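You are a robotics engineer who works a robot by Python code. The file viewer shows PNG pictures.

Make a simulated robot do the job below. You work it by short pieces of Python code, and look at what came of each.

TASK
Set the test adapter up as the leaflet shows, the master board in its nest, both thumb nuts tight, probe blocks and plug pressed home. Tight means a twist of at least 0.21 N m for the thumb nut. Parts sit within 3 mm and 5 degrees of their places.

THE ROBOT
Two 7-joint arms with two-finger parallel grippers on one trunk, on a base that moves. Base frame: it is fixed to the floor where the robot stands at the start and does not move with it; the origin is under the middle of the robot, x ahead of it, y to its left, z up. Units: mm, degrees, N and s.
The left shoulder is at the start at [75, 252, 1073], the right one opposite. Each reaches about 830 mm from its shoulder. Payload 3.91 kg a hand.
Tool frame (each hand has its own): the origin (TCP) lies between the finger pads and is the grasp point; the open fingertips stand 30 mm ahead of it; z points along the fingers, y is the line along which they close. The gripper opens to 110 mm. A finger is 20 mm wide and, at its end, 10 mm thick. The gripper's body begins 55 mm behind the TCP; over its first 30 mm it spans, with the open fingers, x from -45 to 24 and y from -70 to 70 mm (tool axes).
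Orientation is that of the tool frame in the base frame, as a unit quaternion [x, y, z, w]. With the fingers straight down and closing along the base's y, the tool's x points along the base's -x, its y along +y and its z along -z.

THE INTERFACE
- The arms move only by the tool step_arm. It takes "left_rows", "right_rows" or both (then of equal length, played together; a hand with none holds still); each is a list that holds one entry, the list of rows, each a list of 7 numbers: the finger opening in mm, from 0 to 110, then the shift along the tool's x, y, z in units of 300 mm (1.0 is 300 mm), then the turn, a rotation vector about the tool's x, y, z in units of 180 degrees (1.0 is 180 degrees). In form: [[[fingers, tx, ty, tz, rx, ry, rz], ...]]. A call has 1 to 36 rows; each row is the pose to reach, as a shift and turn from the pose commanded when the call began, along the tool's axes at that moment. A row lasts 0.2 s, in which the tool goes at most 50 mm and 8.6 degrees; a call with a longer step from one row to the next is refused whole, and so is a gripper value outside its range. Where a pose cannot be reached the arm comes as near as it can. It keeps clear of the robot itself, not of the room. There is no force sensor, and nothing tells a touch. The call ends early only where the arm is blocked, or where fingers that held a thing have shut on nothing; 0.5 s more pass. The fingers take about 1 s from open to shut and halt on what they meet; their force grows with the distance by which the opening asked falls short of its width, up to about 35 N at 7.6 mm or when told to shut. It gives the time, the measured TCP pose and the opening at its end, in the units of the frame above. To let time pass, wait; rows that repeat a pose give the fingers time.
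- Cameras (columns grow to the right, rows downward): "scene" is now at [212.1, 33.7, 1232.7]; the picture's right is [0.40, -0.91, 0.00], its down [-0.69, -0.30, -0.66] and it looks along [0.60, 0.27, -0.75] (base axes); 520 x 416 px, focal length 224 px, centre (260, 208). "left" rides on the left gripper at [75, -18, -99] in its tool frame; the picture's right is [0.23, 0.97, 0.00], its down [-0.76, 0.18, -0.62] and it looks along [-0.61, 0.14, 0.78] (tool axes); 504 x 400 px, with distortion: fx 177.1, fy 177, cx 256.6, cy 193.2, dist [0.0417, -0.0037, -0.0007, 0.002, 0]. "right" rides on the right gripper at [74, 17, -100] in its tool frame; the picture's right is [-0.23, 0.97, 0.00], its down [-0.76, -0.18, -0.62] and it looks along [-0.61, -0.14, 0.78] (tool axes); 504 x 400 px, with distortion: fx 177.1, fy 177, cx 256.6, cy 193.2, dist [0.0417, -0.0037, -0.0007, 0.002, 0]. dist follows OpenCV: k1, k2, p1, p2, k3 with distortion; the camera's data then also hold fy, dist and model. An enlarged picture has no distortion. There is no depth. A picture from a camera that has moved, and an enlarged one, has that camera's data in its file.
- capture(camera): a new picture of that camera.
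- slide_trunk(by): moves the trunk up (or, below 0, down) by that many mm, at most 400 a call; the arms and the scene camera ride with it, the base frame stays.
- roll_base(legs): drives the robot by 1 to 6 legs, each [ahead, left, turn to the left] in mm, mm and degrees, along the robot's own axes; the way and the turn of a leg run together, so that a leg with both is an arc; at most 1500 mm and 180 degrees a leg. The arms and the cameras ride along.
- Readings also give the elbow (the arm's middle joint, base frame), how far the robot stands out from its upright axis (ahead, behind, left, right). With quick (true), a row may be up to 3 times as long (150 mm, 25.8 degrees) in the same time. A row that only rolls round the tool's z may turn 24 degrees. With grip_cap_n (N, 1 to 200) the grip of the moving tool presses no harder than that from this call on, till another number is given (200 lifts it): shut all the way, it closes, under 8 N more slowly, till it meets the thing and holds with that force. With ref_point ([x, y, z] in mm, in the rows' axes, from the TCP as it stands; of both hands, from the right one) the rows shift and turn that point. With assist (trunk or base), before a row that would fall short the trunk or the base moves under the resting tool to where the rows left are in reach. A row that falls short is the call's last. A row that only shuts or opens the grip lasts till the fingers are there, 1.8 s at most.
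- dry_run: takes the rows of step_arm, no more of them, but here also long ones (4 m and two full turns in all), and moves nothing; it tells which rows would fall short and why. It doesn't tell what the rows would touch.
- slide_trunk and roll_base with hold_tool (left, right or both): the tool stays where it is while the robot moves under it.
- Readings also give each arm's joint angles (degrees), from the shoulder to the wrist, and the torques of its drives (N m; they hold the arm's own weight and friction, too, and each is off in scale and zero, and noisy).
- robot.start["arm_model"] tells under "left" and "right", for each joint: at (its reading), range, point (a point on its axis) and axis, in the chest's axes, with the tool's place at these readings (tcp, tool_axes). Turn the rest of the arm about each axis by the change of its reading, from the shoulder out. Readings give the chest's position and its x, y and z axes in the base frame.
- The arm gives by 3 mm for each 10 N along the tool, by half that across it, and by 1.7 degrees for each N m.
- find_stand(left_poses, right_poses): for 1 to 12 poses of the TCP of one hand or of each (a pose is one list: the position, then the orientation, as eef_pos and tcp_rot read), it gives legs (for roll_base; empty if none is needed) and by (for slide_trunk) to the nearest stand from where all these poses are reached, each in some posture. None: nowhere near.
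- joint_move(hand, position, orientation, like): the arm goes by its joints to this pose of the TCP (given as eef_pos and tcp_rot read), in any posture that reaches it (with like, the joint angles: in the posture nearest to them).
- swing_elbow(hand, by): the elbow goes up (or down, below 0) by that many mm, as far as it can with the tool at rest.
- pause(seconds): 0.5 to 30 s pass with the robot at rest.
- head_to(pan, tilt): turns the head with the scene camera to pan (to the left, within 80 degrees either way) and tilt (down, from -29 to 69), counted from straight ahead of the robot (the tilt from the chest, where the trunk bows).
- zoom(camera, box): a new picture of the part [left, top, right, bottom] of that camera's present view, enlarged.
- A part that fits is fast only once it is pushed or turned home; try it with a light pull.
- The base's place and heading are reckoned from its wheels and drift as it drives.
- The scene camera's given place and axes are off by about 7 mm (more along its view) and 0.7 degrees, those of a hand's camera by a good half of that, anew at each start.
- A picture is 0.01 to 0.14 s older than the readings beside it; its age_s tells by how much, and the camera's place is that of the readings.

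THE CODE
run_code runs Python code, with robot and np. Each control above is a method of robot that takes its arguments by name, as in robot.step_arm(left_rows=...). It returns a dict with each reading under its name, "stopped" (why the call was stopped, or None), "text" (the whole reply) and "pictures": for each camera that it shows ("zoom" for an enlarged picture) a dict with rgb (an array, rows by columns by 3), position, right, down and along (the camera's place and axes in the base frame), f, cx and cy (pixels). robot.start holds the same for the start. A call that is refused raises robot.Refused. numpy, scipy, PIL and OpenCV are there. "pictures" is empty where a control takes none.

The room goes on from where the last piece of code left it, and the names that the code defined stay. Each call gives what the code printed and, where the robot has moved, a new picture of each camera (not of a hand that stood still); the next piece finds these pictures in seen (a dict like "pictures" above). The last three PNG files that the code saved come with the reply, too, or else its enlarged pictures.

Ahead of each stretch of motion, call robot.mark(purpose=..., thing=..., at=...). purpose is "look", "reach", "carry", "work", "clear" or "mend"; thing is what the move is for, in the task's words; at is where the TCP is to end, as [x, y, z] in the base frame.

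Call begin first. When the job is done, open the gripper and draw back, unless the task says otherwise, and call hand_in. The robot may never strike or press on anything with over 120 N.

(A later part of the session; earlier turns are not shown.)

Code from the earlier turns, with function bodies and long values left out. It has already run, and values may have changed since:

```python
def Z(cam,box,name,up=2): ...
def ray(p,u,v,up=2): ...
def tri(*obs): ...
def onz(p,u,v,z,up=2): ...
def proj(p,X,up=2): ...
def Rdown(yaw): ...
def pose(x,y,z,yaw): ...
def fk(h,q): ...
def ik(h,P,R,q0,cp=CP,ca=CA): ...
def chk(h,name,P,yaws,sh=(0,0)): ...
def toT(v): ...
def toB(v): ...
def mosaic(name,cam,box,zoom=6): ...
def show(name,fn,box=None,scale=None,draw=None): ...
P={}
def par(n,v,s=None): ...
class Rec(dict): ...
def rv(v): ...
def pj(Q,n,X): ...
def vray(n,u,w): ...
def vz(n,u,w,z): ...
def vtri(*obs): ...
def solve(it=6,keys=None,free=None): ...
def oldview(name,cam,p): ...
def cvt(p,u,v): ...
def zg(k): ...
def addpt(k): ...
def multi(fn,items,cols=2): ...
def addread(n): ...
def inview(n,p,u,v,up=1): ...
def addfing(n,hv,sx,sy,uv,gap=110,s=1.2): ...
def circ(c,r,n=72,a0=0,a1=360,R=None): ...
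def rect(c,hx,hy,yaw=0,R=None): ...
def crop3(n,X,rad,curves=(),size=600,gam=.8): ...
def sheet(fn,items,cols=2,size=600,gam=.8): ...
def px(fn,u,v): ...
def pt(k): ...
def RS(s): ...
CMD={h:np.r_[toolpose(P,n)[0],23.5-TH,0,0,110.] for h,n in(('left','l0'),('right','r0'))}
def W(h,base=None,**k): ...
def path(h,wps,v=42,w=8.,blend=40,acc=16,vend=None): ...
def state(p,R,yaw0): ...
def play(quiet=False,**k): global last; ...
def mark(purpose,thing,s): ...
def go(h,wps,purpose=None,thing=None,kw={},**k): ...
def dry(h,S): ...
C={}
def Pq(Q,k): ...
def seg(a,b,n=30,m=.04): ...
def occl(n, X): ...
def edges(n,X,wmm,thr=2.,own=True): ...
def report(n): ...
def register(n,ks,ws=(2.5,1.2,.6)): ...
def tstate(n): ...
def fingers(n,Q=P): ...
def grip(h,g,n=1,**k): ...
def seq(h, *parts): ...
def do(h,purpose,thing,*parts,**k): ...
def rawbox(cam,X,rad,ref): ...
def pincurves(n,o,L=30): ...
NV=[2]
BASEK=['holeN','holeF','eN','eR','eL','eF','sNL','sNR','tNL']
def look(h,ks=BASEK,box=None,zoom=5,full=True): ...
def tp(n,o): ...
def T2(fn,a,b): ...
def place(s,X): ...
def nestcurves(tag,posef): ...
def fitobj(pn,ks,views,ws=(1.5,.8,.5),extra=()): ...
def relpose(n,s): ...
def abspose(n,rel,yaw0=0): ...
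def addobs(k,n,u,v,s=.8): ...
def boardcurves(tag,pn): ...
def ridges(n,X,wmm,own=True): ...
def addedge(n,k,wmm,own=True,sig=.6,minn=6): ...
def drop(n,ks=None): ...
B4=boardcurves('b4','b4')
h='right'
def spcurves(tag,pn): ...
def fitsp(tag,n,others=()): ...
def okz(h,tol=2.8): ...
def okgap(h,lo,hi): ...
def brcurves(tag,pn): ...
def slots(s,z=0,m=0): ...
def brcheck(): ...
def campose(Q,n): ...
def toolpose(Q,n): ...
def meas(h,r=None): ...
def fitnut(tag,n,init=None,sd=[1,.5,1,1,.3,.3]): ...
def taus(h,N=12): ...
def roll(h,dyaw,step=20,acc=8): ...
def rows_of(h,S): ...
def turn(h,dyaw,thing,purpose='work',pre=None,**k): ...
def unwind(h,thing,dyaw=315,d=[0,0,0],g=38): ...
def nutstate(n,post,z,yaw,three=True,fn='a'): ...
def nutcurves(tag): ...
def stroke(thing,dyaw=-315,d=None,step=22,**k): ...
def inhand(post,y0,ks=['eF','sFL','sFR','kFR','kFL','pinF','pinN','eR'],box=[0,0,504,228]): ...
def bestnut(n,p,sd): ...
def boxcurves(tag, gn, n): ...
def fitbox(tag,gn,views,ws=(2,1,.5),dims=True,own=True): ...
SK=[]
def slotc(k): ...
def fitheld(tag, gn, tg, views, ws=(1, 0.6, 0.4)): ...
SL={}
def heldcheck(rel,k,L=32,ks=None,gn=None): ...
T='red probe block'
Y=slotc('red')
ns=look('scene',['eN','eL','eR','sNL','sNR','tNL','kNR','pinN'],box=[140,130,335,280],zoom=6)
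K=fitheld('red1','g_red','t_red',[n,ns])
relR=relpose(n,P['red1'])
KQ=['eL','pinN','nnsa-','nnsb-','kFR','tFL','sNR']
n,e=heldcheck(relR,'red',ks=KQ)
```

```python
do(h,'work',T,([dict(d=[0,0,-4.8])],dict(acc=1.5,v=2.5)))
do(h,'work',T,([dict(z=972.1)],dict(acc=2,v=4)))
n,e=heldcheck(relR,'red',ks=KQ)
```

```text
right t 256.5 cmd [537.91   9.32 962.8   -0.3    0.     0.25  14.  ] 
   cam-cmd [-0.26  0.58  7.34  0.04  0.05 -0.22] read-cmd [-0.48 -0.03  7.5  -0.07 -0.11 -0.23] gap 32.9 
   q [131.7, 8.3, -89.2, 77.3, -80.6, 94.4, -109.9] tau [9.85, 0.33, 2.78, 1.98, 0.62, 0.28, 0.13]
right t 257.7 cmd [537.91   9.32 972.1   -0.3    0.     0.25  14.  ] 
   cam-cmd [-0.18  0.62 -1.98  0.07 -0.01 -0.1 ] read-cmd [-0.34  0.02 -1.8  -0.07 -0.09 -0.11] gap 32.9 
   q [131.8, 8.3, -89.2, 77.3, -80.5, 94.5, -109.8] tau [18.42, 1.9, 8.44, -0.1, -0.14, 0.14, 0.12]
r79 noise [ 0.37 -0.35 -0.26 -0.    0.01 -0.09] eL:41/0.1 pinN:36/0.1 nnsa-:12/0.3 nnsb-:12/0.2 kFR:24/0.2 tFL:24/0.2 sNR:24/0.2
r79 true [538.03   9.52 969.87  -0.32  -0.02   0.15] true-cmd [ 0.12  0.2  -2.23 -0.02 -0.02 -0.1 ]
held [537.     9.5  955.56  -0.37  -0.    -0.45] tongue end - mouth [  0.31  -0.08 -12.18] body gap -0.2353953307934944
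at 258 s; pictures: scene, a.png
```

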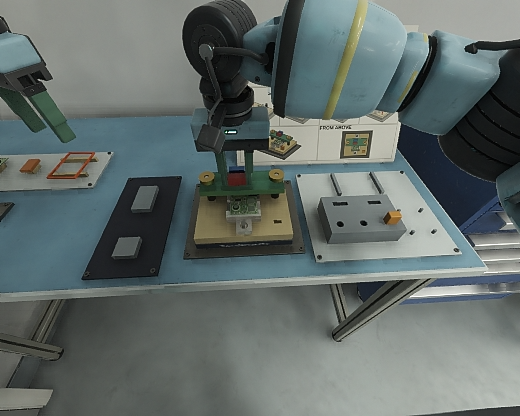

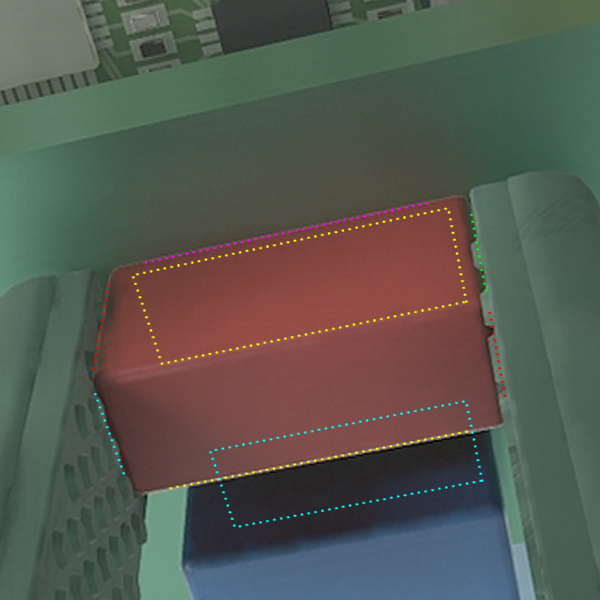

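```python
do(h,'clear',T,45)
T='plug';X=P['plug']
do(h,'reach',T,([dict(z=1025),dict(p=[X[0],X[1],1025],yaw=-.1,g=40,ty=0),dict(z=960)],dict(blend=20,acc=10)))
n=look(h,['tNL','tNR','tFL','tFR','sFR','sNR'],box=[0,0,504,228])
par('tmp',P['plug'],[1,1,.2,.5,.05,.05]);K=fitbox('tmp','g_plug',[n],ws=(1.2,.6,.4),dims=False)
sheet('a',[(n,X[:3],40,K[n]+fingers(n))],1,500,.7)
```

```text
right t 258.3 cmd [537.91   9.32 972.1   -0.3    0.     0.25  45.  ] 
   cam-cmd [-0.9   0.96  0.83 -0.05  0.05 -0.12] read-cmd [ 0.3   0.51  0.4  -0.07 -0.09 -0.11] gap 44.9 
   q [132.0, 8.3, -89.0, 77.2, -80.4, 94.6, -109.9] tau [16.14, 1.05, 6.64, -0.06, -0.07, 0.02, 0.14]
right t 261.6 cmd [ 460.69 -274.53  960.     -0.1     0.      0.     40.  ] 
   cam-cmd [-1.36  2.47 -0.75 -0.18  0.15  0.01] read-cmd [ 1.14  0.78  0.7  -0.27  0.    0.  ] gap 42.0 
   q [131.2, 58.4, -87.7, 115.7, -80.9, 97.1, -121.3] tau [10.48, -0.32, 6.92, 0.48, -0.13, -0.01, 0.1]
r80 noise [ 0.51  0.21  0.39 -0.   -0.06  0.  ] tNL:11/0.9 tNR:18/0.8 sNR:12/1.1
r80 true [ 459.96 -271.89  959.67   -0.3     0.14   -0.02] true-cmd [-0.73  2.64 -0.33 -0.2   0.14 -0.02]
tmp [ 460.26 -274.22  917.69    0.12   -0.     -0.03] [0.09 0.04 0.17 0.31 0.05 0.05] [ 7.01 11.02 24.1   2.1 ] res 0.55
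at 262 s; pictures: scene, right, a.png
```

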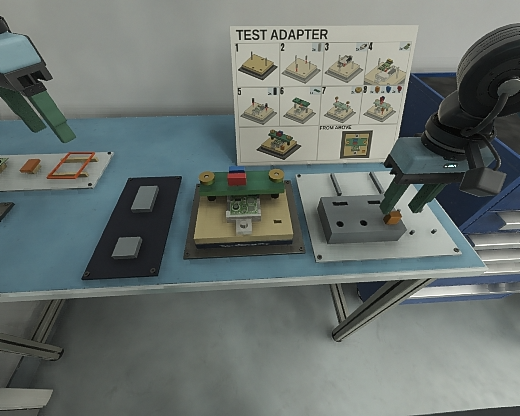

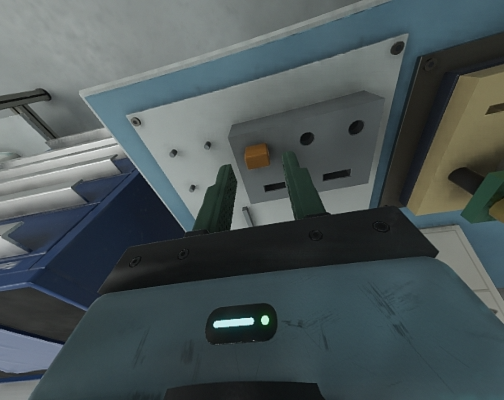

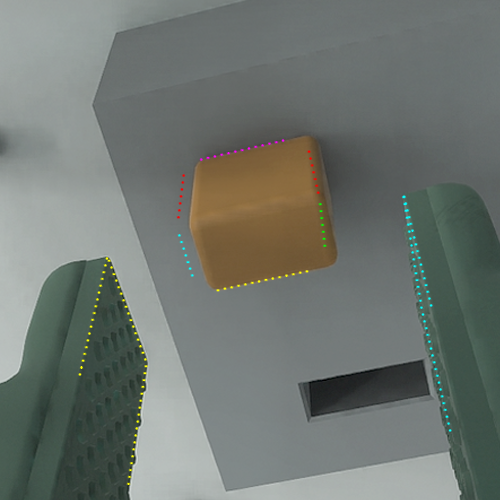

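```python
drop(n);P['n_'+n][:]=0;P['n_'+n][:3]=CMD[h][:3]+[0,.3,-.4]-tstate(n)[:3];register(n,['tNL','tNR','sNR'],ws=(1.5,1,.6));solve(2);print(tstate(n)-CMD[h][:6])
def look(h,ks=BASEK,box=None,zoom=5,full=True):
    NV[0]+=1;n=h[0]+str(NV[0])
    mosaic(n,h,box,zoom)
    if h!='scene':
        campose(P,n);c=tstate(n);a=meas(h)[1];P['n_'+n][:3]=(a[:3]-c[:3])*.5;P['n_'+n][:2]=(.25*a[:2]+.5*CMD[h][:2]-.75*c[:2])
    register(n,ks)
    if full: solve(2)
    if h!='scene': print(n,'true',tstate(n),'true-cmd',tstate(n)-CMD[h][:6])
    return n
e=P['plug'][:3]-tstate(n)[:3];assert np.abs(e[:2]).max()<1.5
do(h,'reach',T,([dict(d=[e[0]*.5,e[1]*.5,0,.1],z=930.2,g=34)],dict(acc=7)));okz(h)
do(h,'reach',T,4);okgap(h,19,23)
Y=P['sk'][:3]
do(h,'carry',T,([dict(z=955)],dict(acc=6,v=16)),([dict(z=985),dict(p=[Y[0],Y[1]-.4,985],yaw=-.1),dict(z=944)],dict(blend=20,acc=10)))
KS=['eN','eR','sNR','tNL','sNL','pinN']
n=look(h,KS,box=[0,0,504,228])
ns=look('scene',['eN','eL','sNL','sNR','tNL','kNR','pinN'],box=[140,170,335,280],zoom=6)
par('t_plug',[3.5,7,9],[.05,.2,1.5])
par('plug1',np.r_[tp(n,[0,0,12]),tstate(n)[3:]],[1,.3,1,.3,.2,.5]);K=fitheld('plug1','g_plug','t_plug',[n,ns])
relP=relpose(n,P['plug1']);print(place(P['plug1'],[0,0,-34])-P['sk'][:3],relP[0])
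cs=[C[c](P) for c in SK]
sheet('a',[(n,Y+[0,0,20],26,K[n]+cs),(ns,Y+[0,0,20],30,K[ns]+cs)],2,650,.7)
```

```text
r80 noise [ 0.7  -1.27  0.14 -0.18 -0.13 -0.04] tNL:24/0.4 tNR:24/0.3 sNR:24/0.4
[-0.32  0.86 -0.41 -0.23 -0.03 -0.06]
right t 262.9 cmd [ 460.85 -274.96  930.2     0.      0.      0.     34.  ] 
   cam-cmd [ 0.46 -0.9  -0.21  0.13  0.06  0.01] read-cmd [ 0.68  0.25 -0.2   0.22  0.22 -0.05] gap 35.0 
   q [127.8, 59.0, -88.9, 116.6, -84.2, 94.2, -122.0] tau [10.43, 0.1, 6.71, 1.02, -0.18, -0.12, 0.05]
right t 263.5 cmd [ 460.85 -274.96  930.2     0.      0.      0.      4.  ] 
   cam-cmd [ 0.51 -0.75 -0.31  0.15  0.08  0.01] read-cmd [ 0.63  0.39 -0.3   0.22  0.22 -0.05] gap 20.5 
   q [127.8, 59.0, -88.9, 116.6, -84.2, 94.2, -122.0] tau [10.74, -0.41, 6.81, 0.62, -0.16, 0.06, 0.15]
right t 267.2 cmd [476.13 -63.94 944.    -0.1    0.     0.     4.  ] 
   cam-cmd [ 1.19  1.13 -1.47  0.32  0.01 -0.  ] read-cmd [ 1.4   0.07 -0.6   0.32  0.22 -0.05] gap 20.5 
   q [129.4, 24.4, -88.9, 102.9, -82.1, 92.5, -101.0] tau [14.51, 0.25, 7.24, 0.67, -0.02, 0.01, 0.16]
r81 noise [-0.4  -1.18  0.99  0.06 -0.03 -0.07] eN:58/0.2 eR:15/0.2 sNR:24/0.2 tNL:24/0.2 sNL:24/0.3 pinN:36/0.4
r81 true [476.97 -63.97 943.51   0.16   0.08  -0.02] true-cmd [ 0.85 -0.03 -0.49  0.26  0.08 -0.02]
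s82 noise [-0.01  0.01 -0.01 -0.01 -0.    0.  ] eN:60/0.0 eL:47/0.0 sNL:24/0.0 sNR:24/0.0 tNL:24/0.1 kNR:24/0.1 pinN:36/0.2
plug1 [476.39 -63.9  931.71   0.32   0.04  -0.27] [0.22 0.1  0.27 0.23 0.18 0.29] [3.49 7.15 9.07] [0.3, 0.3, 0.3, 0.4, 0.0, 0.4, 0.2, 0.5, 1.0, 0.8]
[ 0.42 -0.34  7.94] [ 0.59  0.05 11.8 ]
at 267 s; pictures: scene, right, a.png
```

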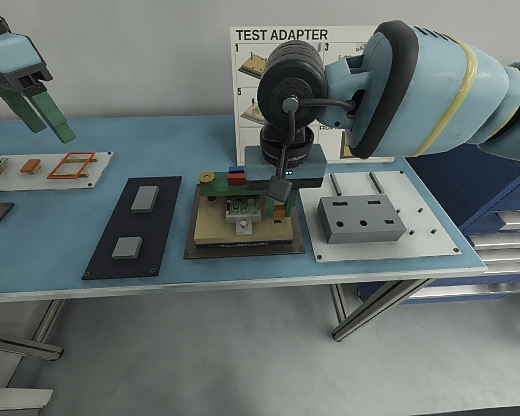

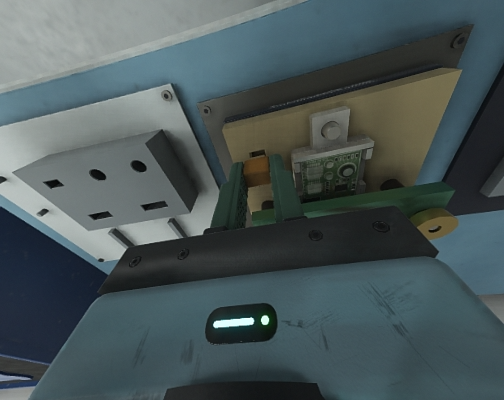

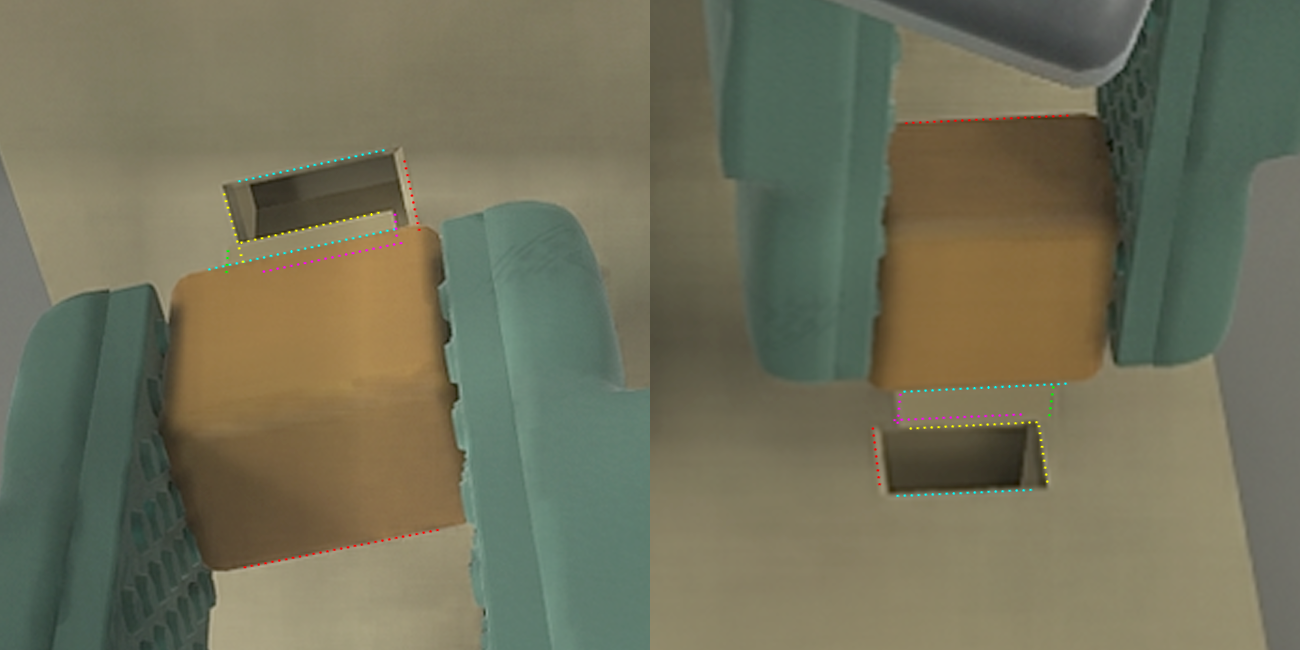

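```python
do(h,'carry',T,([dict(d=[-.1,.25,-7,-.3])],dict(acc=2,v=4)))
n,e=heldcheck(relP,'plug',L=33.1,ks=KS)
assert np.abs(e[:2]).max()<1.3
do(h,'work',T,([dict(d=[-.8*e[0],-.8*e[1],-.3]),dict(d=[0,0,-(e[2]+9+2.5)])],dict(acc=1.5,v=2.5,blend=.3)))
n,e=heldcheck(relP,'plug',L=33.1,ks=KS)
```

```text
right t 268.4 cmd [476.03 -63.69 937.    -0.4    0.     0.     4.  ] 
   cam-cmd [ 0.3  -0.55 -0.27  0.08  0.   -0.07] read-cmd [ 0.58 -1.31  0.1   0.03  0.14  0.09] gap 20.5 
   q [128.8, 24.7, -89.3, 103.4, -82.8, 92.0, -100.3] tau [13.81, -0.12, 7.32, 0.3, -0.09, 0.01, 0.15]
r83 noise [-0.16 -0.19  0.19 -0.02  0.   -0.05] eN:60/0.4 eR:12/0.2 sNR:24/0.1 tNL:24/0.3 pinN:36/0.3
r83 true [476.2  -64.59 936.92  -0.36   0.04  -0.01] true-cmd [ 0.17 -0.89 -0.08  0.04  0.04 -0.01]
held [475.61 -64.53 925.13  -0.19  -0.    -0.26] tongue end - mouth [-0.37 -0.98  2.26] body gap 11.258859570896561
right t 270.4 cmd [476.32 -62.91 922.94  -0.4    0.     0.     4.  ] 
   cam-cmd [ 0.85 -0.26  4.16  0.02  0.13 -0.38] read-cmd [-0.09 -0.19  3.26  0.26  0.07 -0.25] gap 20.5 
   q [127.8, 24.5, -89.9, 103.7, -84.2, 91.2, -100.0] tau [10.28, -0.21, 4.2, 1.61, 0.41, -0.33, 0.14]
r84 noise [-0.77 -0.09 -0.02 -0.05  0.01  0.03] eN:58/0.1 eR:8/0.0 sNR:24/0.3 tNL:24/0.2 pinN:36/0.2
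r84 true [476.42 -63.31 927.05  -0.34   0.08  -0.32] true-cmd [ 0.1  -0.4   4.11  0.06  0.08 -0.32]
held [475.9  -63.24 915.25  -0.18   0.05  -0.57] tongue end - mouth [ 0.1   0.33 -7.62] body gap 1.381779357562209
at 270 s; pictures: scene, right, a.png
```

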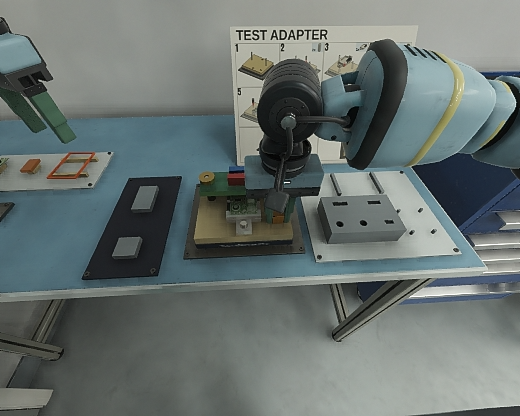

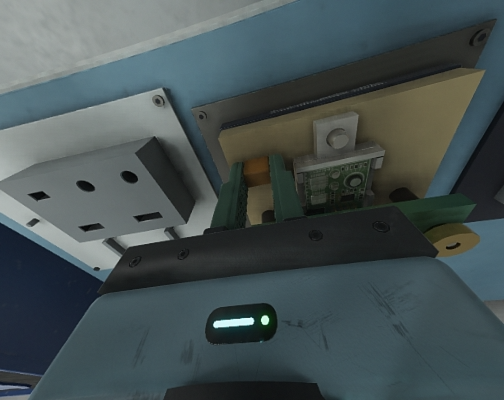

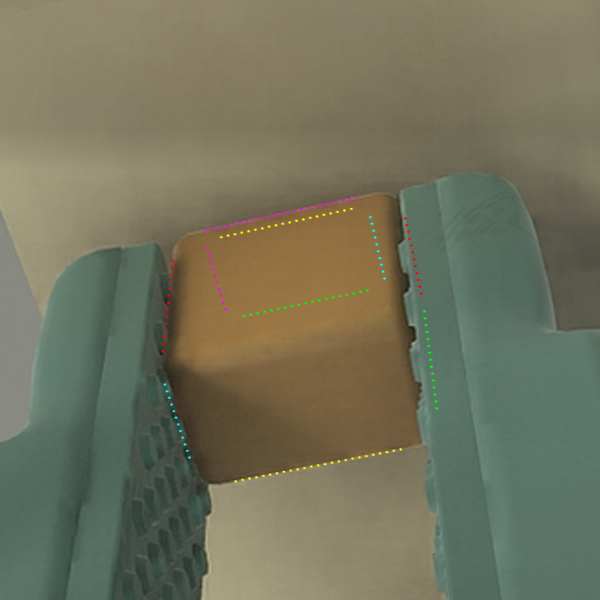

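```python
do(h,'work',T,([dict(d=[0,0,-5.5])],dict(acc=1.5,v=2.5)))
n,e=heldcheck(relP,'plug',L=33.1,ks=KS)
```

```text
right t 271.5 cmd [476.32 -62.91 917.44  -0.4    0.     0.     4.  ] 
   cam-cmd [ 0.   -1.55  7.1  -0.01  0.02 -0.23] read-cmd [ 0.63 -0.29  8.86  0.26 -0.05 -0.22] gap 20.5 
   q [127.6, 24.5, -89.9, 103.5, -84.3, 91.2, -100.2] tau [7.74, -1.69, 2.66, 1.27, -0.15, -1.04, 0.11]
r85 noise [-0.07  0.99  0.8   0.05 -0.09  0.05] eN:57/0.4 eR:8/0.1 sNR:24/0.2 tNL:24/0.3 pinN:36/0.2
r85 true [476.47 -63.31 925.44  -0.35   0.07  -0.28] true-cmd [ 0.15 -0.4   8.    0.05  0.07 -0.28]
held [475.94 -63.24 913.64  -0.19   0.03  -0.53] tongue end - mouth [ 0.12  0.32 -9.22] body gap -0.22516339716548828
at 272 s; pictures: scene, a.png
```

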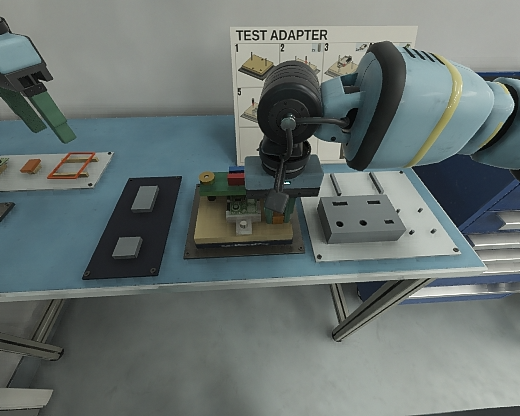

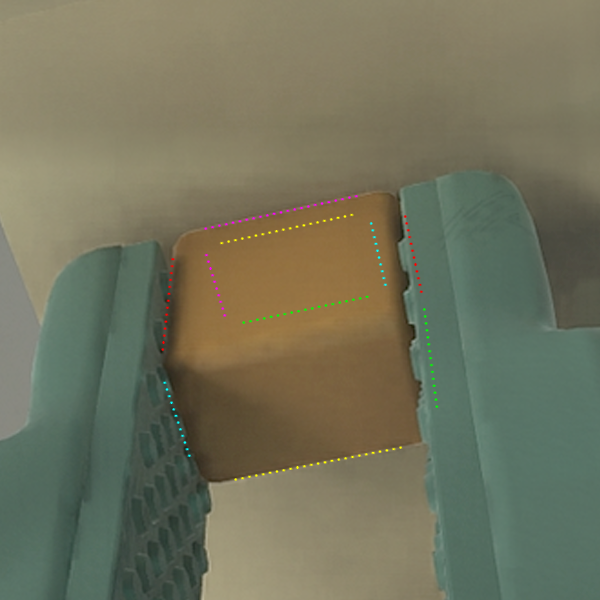

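```python
do(h,'work',T,([dict(z=927.7)],dict(acc=2,v=4)))
n,e=heldcheck(relP,'plug',L=33.1,ks=KS)
```

```text
right t 272.9 cmd [476.32 -62.91 927.7   -0.4    0.     0.     4.  ] 
   cam-cmd [ 0.41 -0.44 -2.45  0.1  -0.08 -0.04] read-cmd [ 0.8  -0.14 -1.4   0.03 -0.14 -0.09] gap 20.5 
   q [128.2, 24.4, -90.7, 103.5, -83.8, 90.7, -100.1] tau [15.93, 0.26, 9.24, 1.62, 0.68, -0.24, 0.17]
r86 noise [-0.19  0.26  0.17 -0.02 -0.04 -0.06] eN:57/0.4 eR:8/0.1 sNR:24/0.2 tNL:24/0.2 pinN:36/0.2
r86 true [476.61 -63.18 925.52  -0.36  -0.1   -0.08] true-cmd [ 0.29 -0.28 -2.18  0.04 -0.1  -0.08]
held [476.04 -63.15 913.72  -0.19  -0.14  -0.32] tongue end - mouth [ 0.1   0.31 -9.15] body gap -0.14664202950382332
at 273 s; pictures: scene, a.png
```

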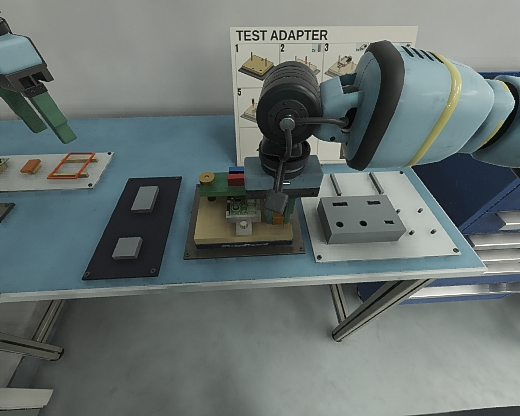

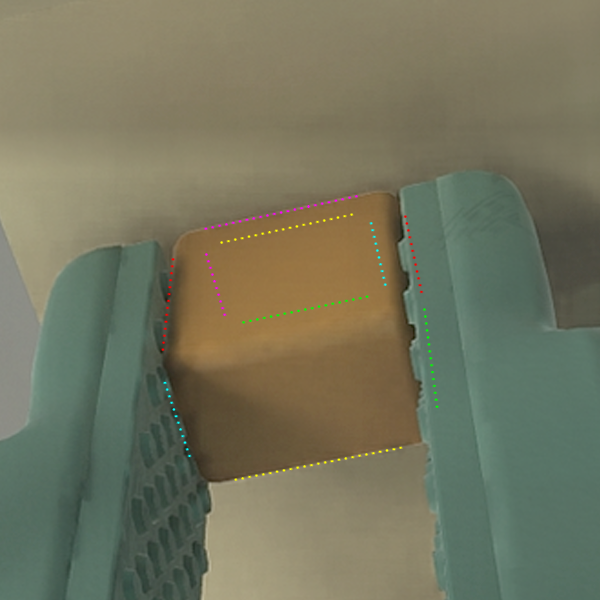

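```python
do(h,'clear',T,31,([dict(z=1020),dict(p=[480,-210,1080],g=60)],dict(blend=25,acc=8)))
n=look(h,['eN','eR','sNR','tNL','tFL','tNR','sFR'],box=[100,0,504,228])
ns=look('scene',['eN','eL','eR','sNL','sNR','tNL','kNR','pinN'],box=[140,140,335,280],zoom=6)
nl=look('left',['eL','sNL','kFL','bry+'],box=[0,0,300,200])
cv=[]
for k,c in(('blue',slotc('blue')),('red',slotc('red')),('plug',P['sk'][:3])):
    g=P['g_'+k];cv.append(rect(c+[0,0,g[2]],g[0],g[1],-.2))
for k in('postL','postR'): cv.append(circ(np.r_[P['p_'+k],P['br'][2]+14],4.25))
cv+=[C[k](P) for k in B4[:2]]
X=np.array([526,0,925.])
sheet('a',[(ns,X,110,cv)],1,1100,.8);sheet('b',[(n,X,150,cv),(nl,X,130,cv)],2,700,.8)
Z('scene',[240,115,390,170],'c')
```

```text
right t 276.2 cmd [ 480.  -210.  1080.    -0.4    0.     0.    60. ] 
   cam-cmd [-1.3  -0.34 -0.12  0.16  0.04 -0.16] read-cmd [-0.37 -1.1  -0.4   0.14  0.14  0.09] gap 58.2 
   q [143.9, 43.7, -85.0, 102.3, -69.3, 105.9, -117.1] tau [12.28, -1.11, 6.53, -0.56, -0.08, 0.05, 0.17]
r87 noise [ 0.27 -0.21 -0.17  0.03 -0.17 -0.42] eN:59/1.0 eR:57/0.5 sNR:15/1.2 tNL:16/1.2 tNR:24/0.4
r87 true [ 479.44 -210.98 1079.81   -0.65    0.07   -0.26] true-cmd [-0.56 -0.98 -0.19 -0.25  0.07 -0.26]
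s88 noise [ 0.    0.14 -0.09 -0.02 -0.01 -0.01] eN:60/0.0 eL:46/0.0 eR:60/0.0 sNL:24/0.1 sNR:24/0.0 tNL:24/0.0 kNR:24/0.1 pinN:36/0.2
l89 noise [ 0.15  0.1   0.07  0.04 -0.08 -0.02] eL:60/0.0 sNL:24/0.2 kFL:24/0.2 bry+:24/0.2
l89 true [ 570.08  301.27 1059.07  -28.08    0.11    0.15] true-cmd [ 0.08  1.27 -0.93 -0.08 -0.14  0.15]
at 276 s; pictures: scene, right, a.png, b.png, c.png
```

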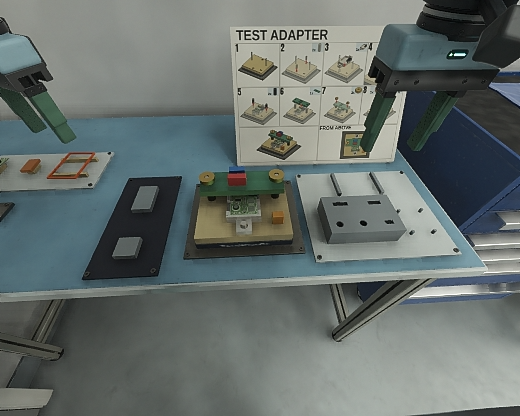

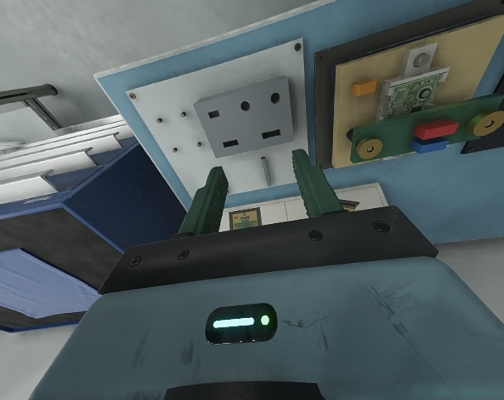

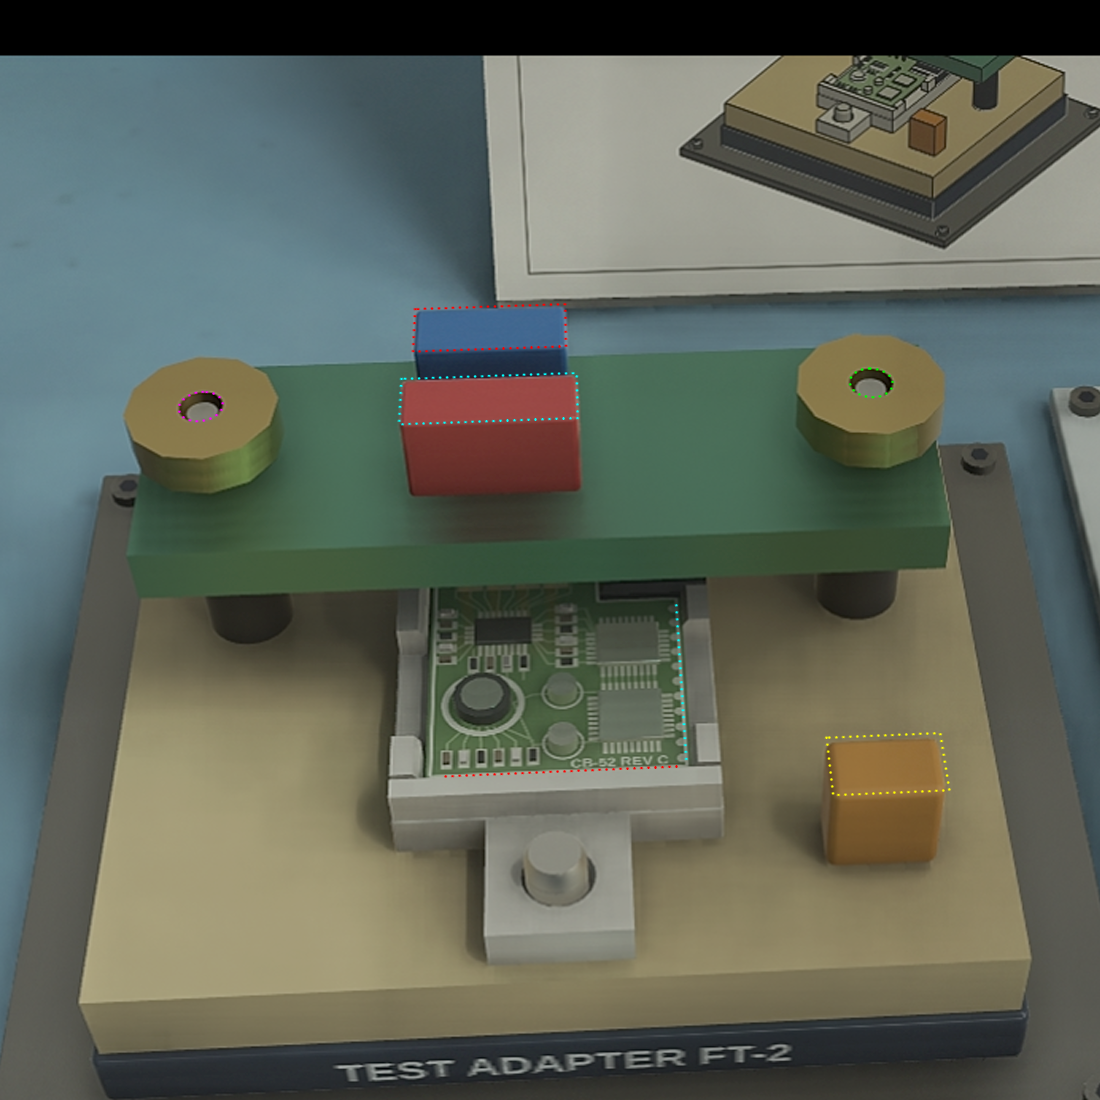

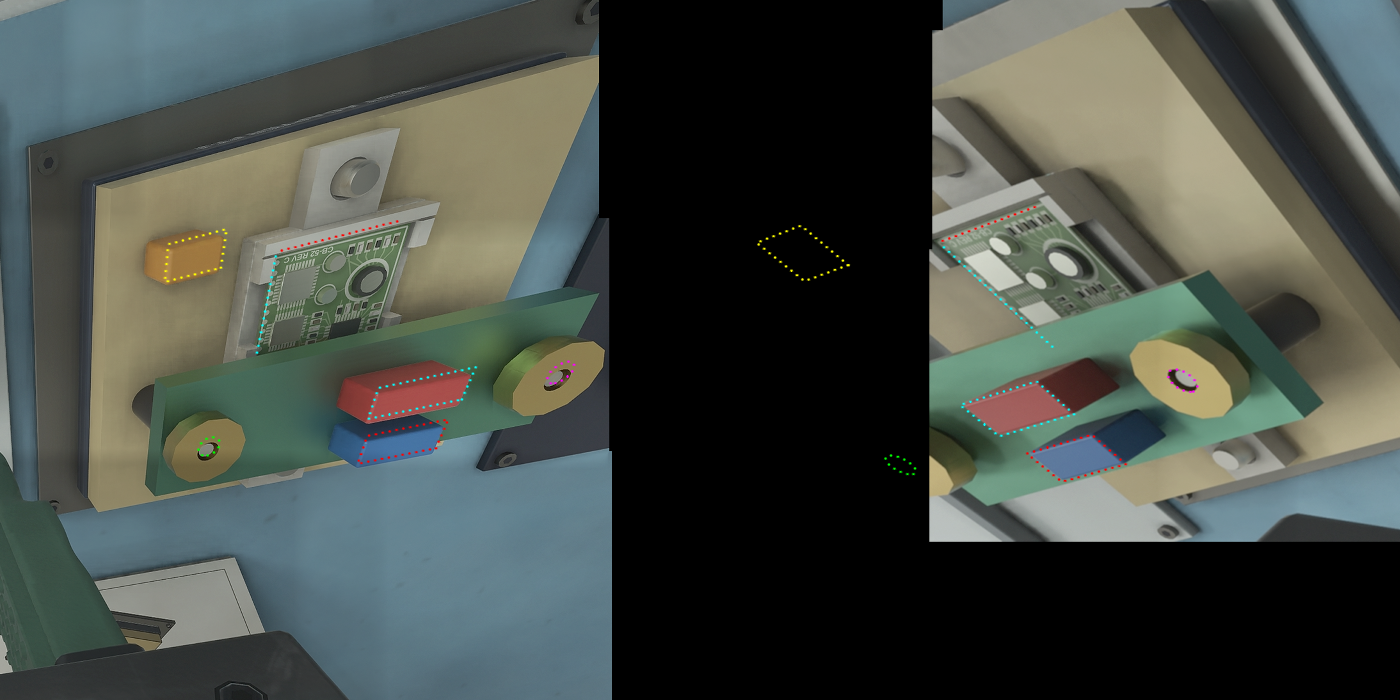

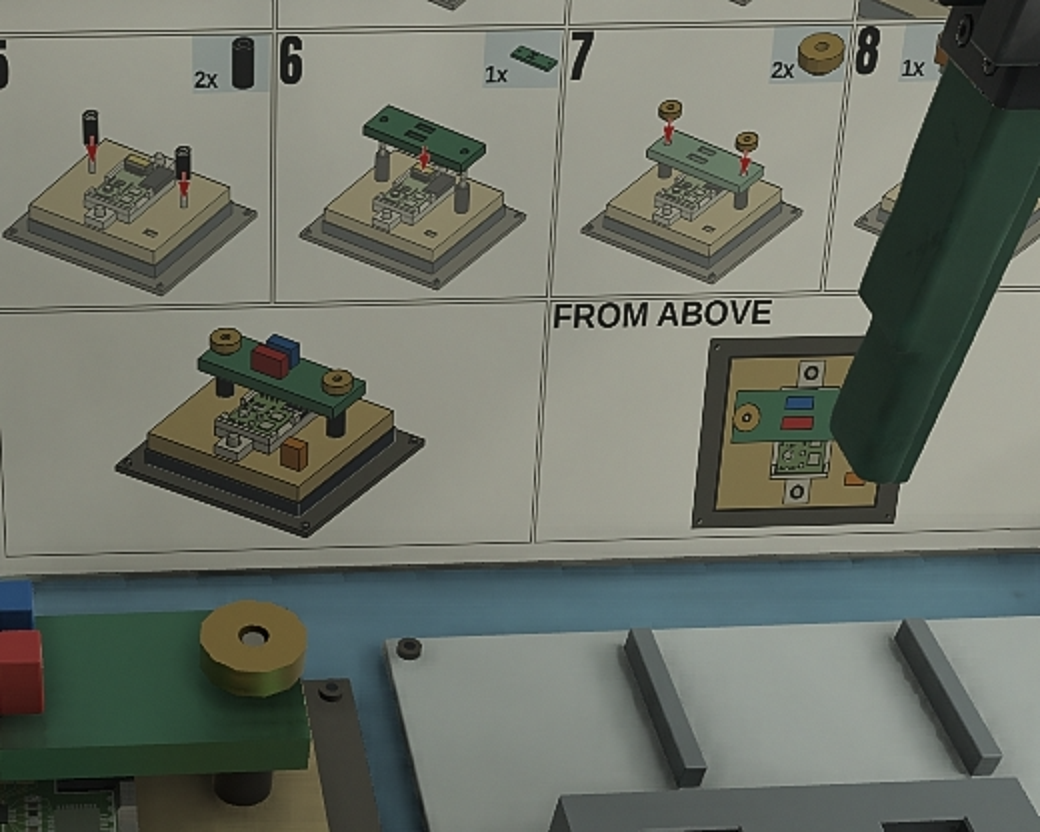

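Request:
hand_in()

```text
Handed in.
```

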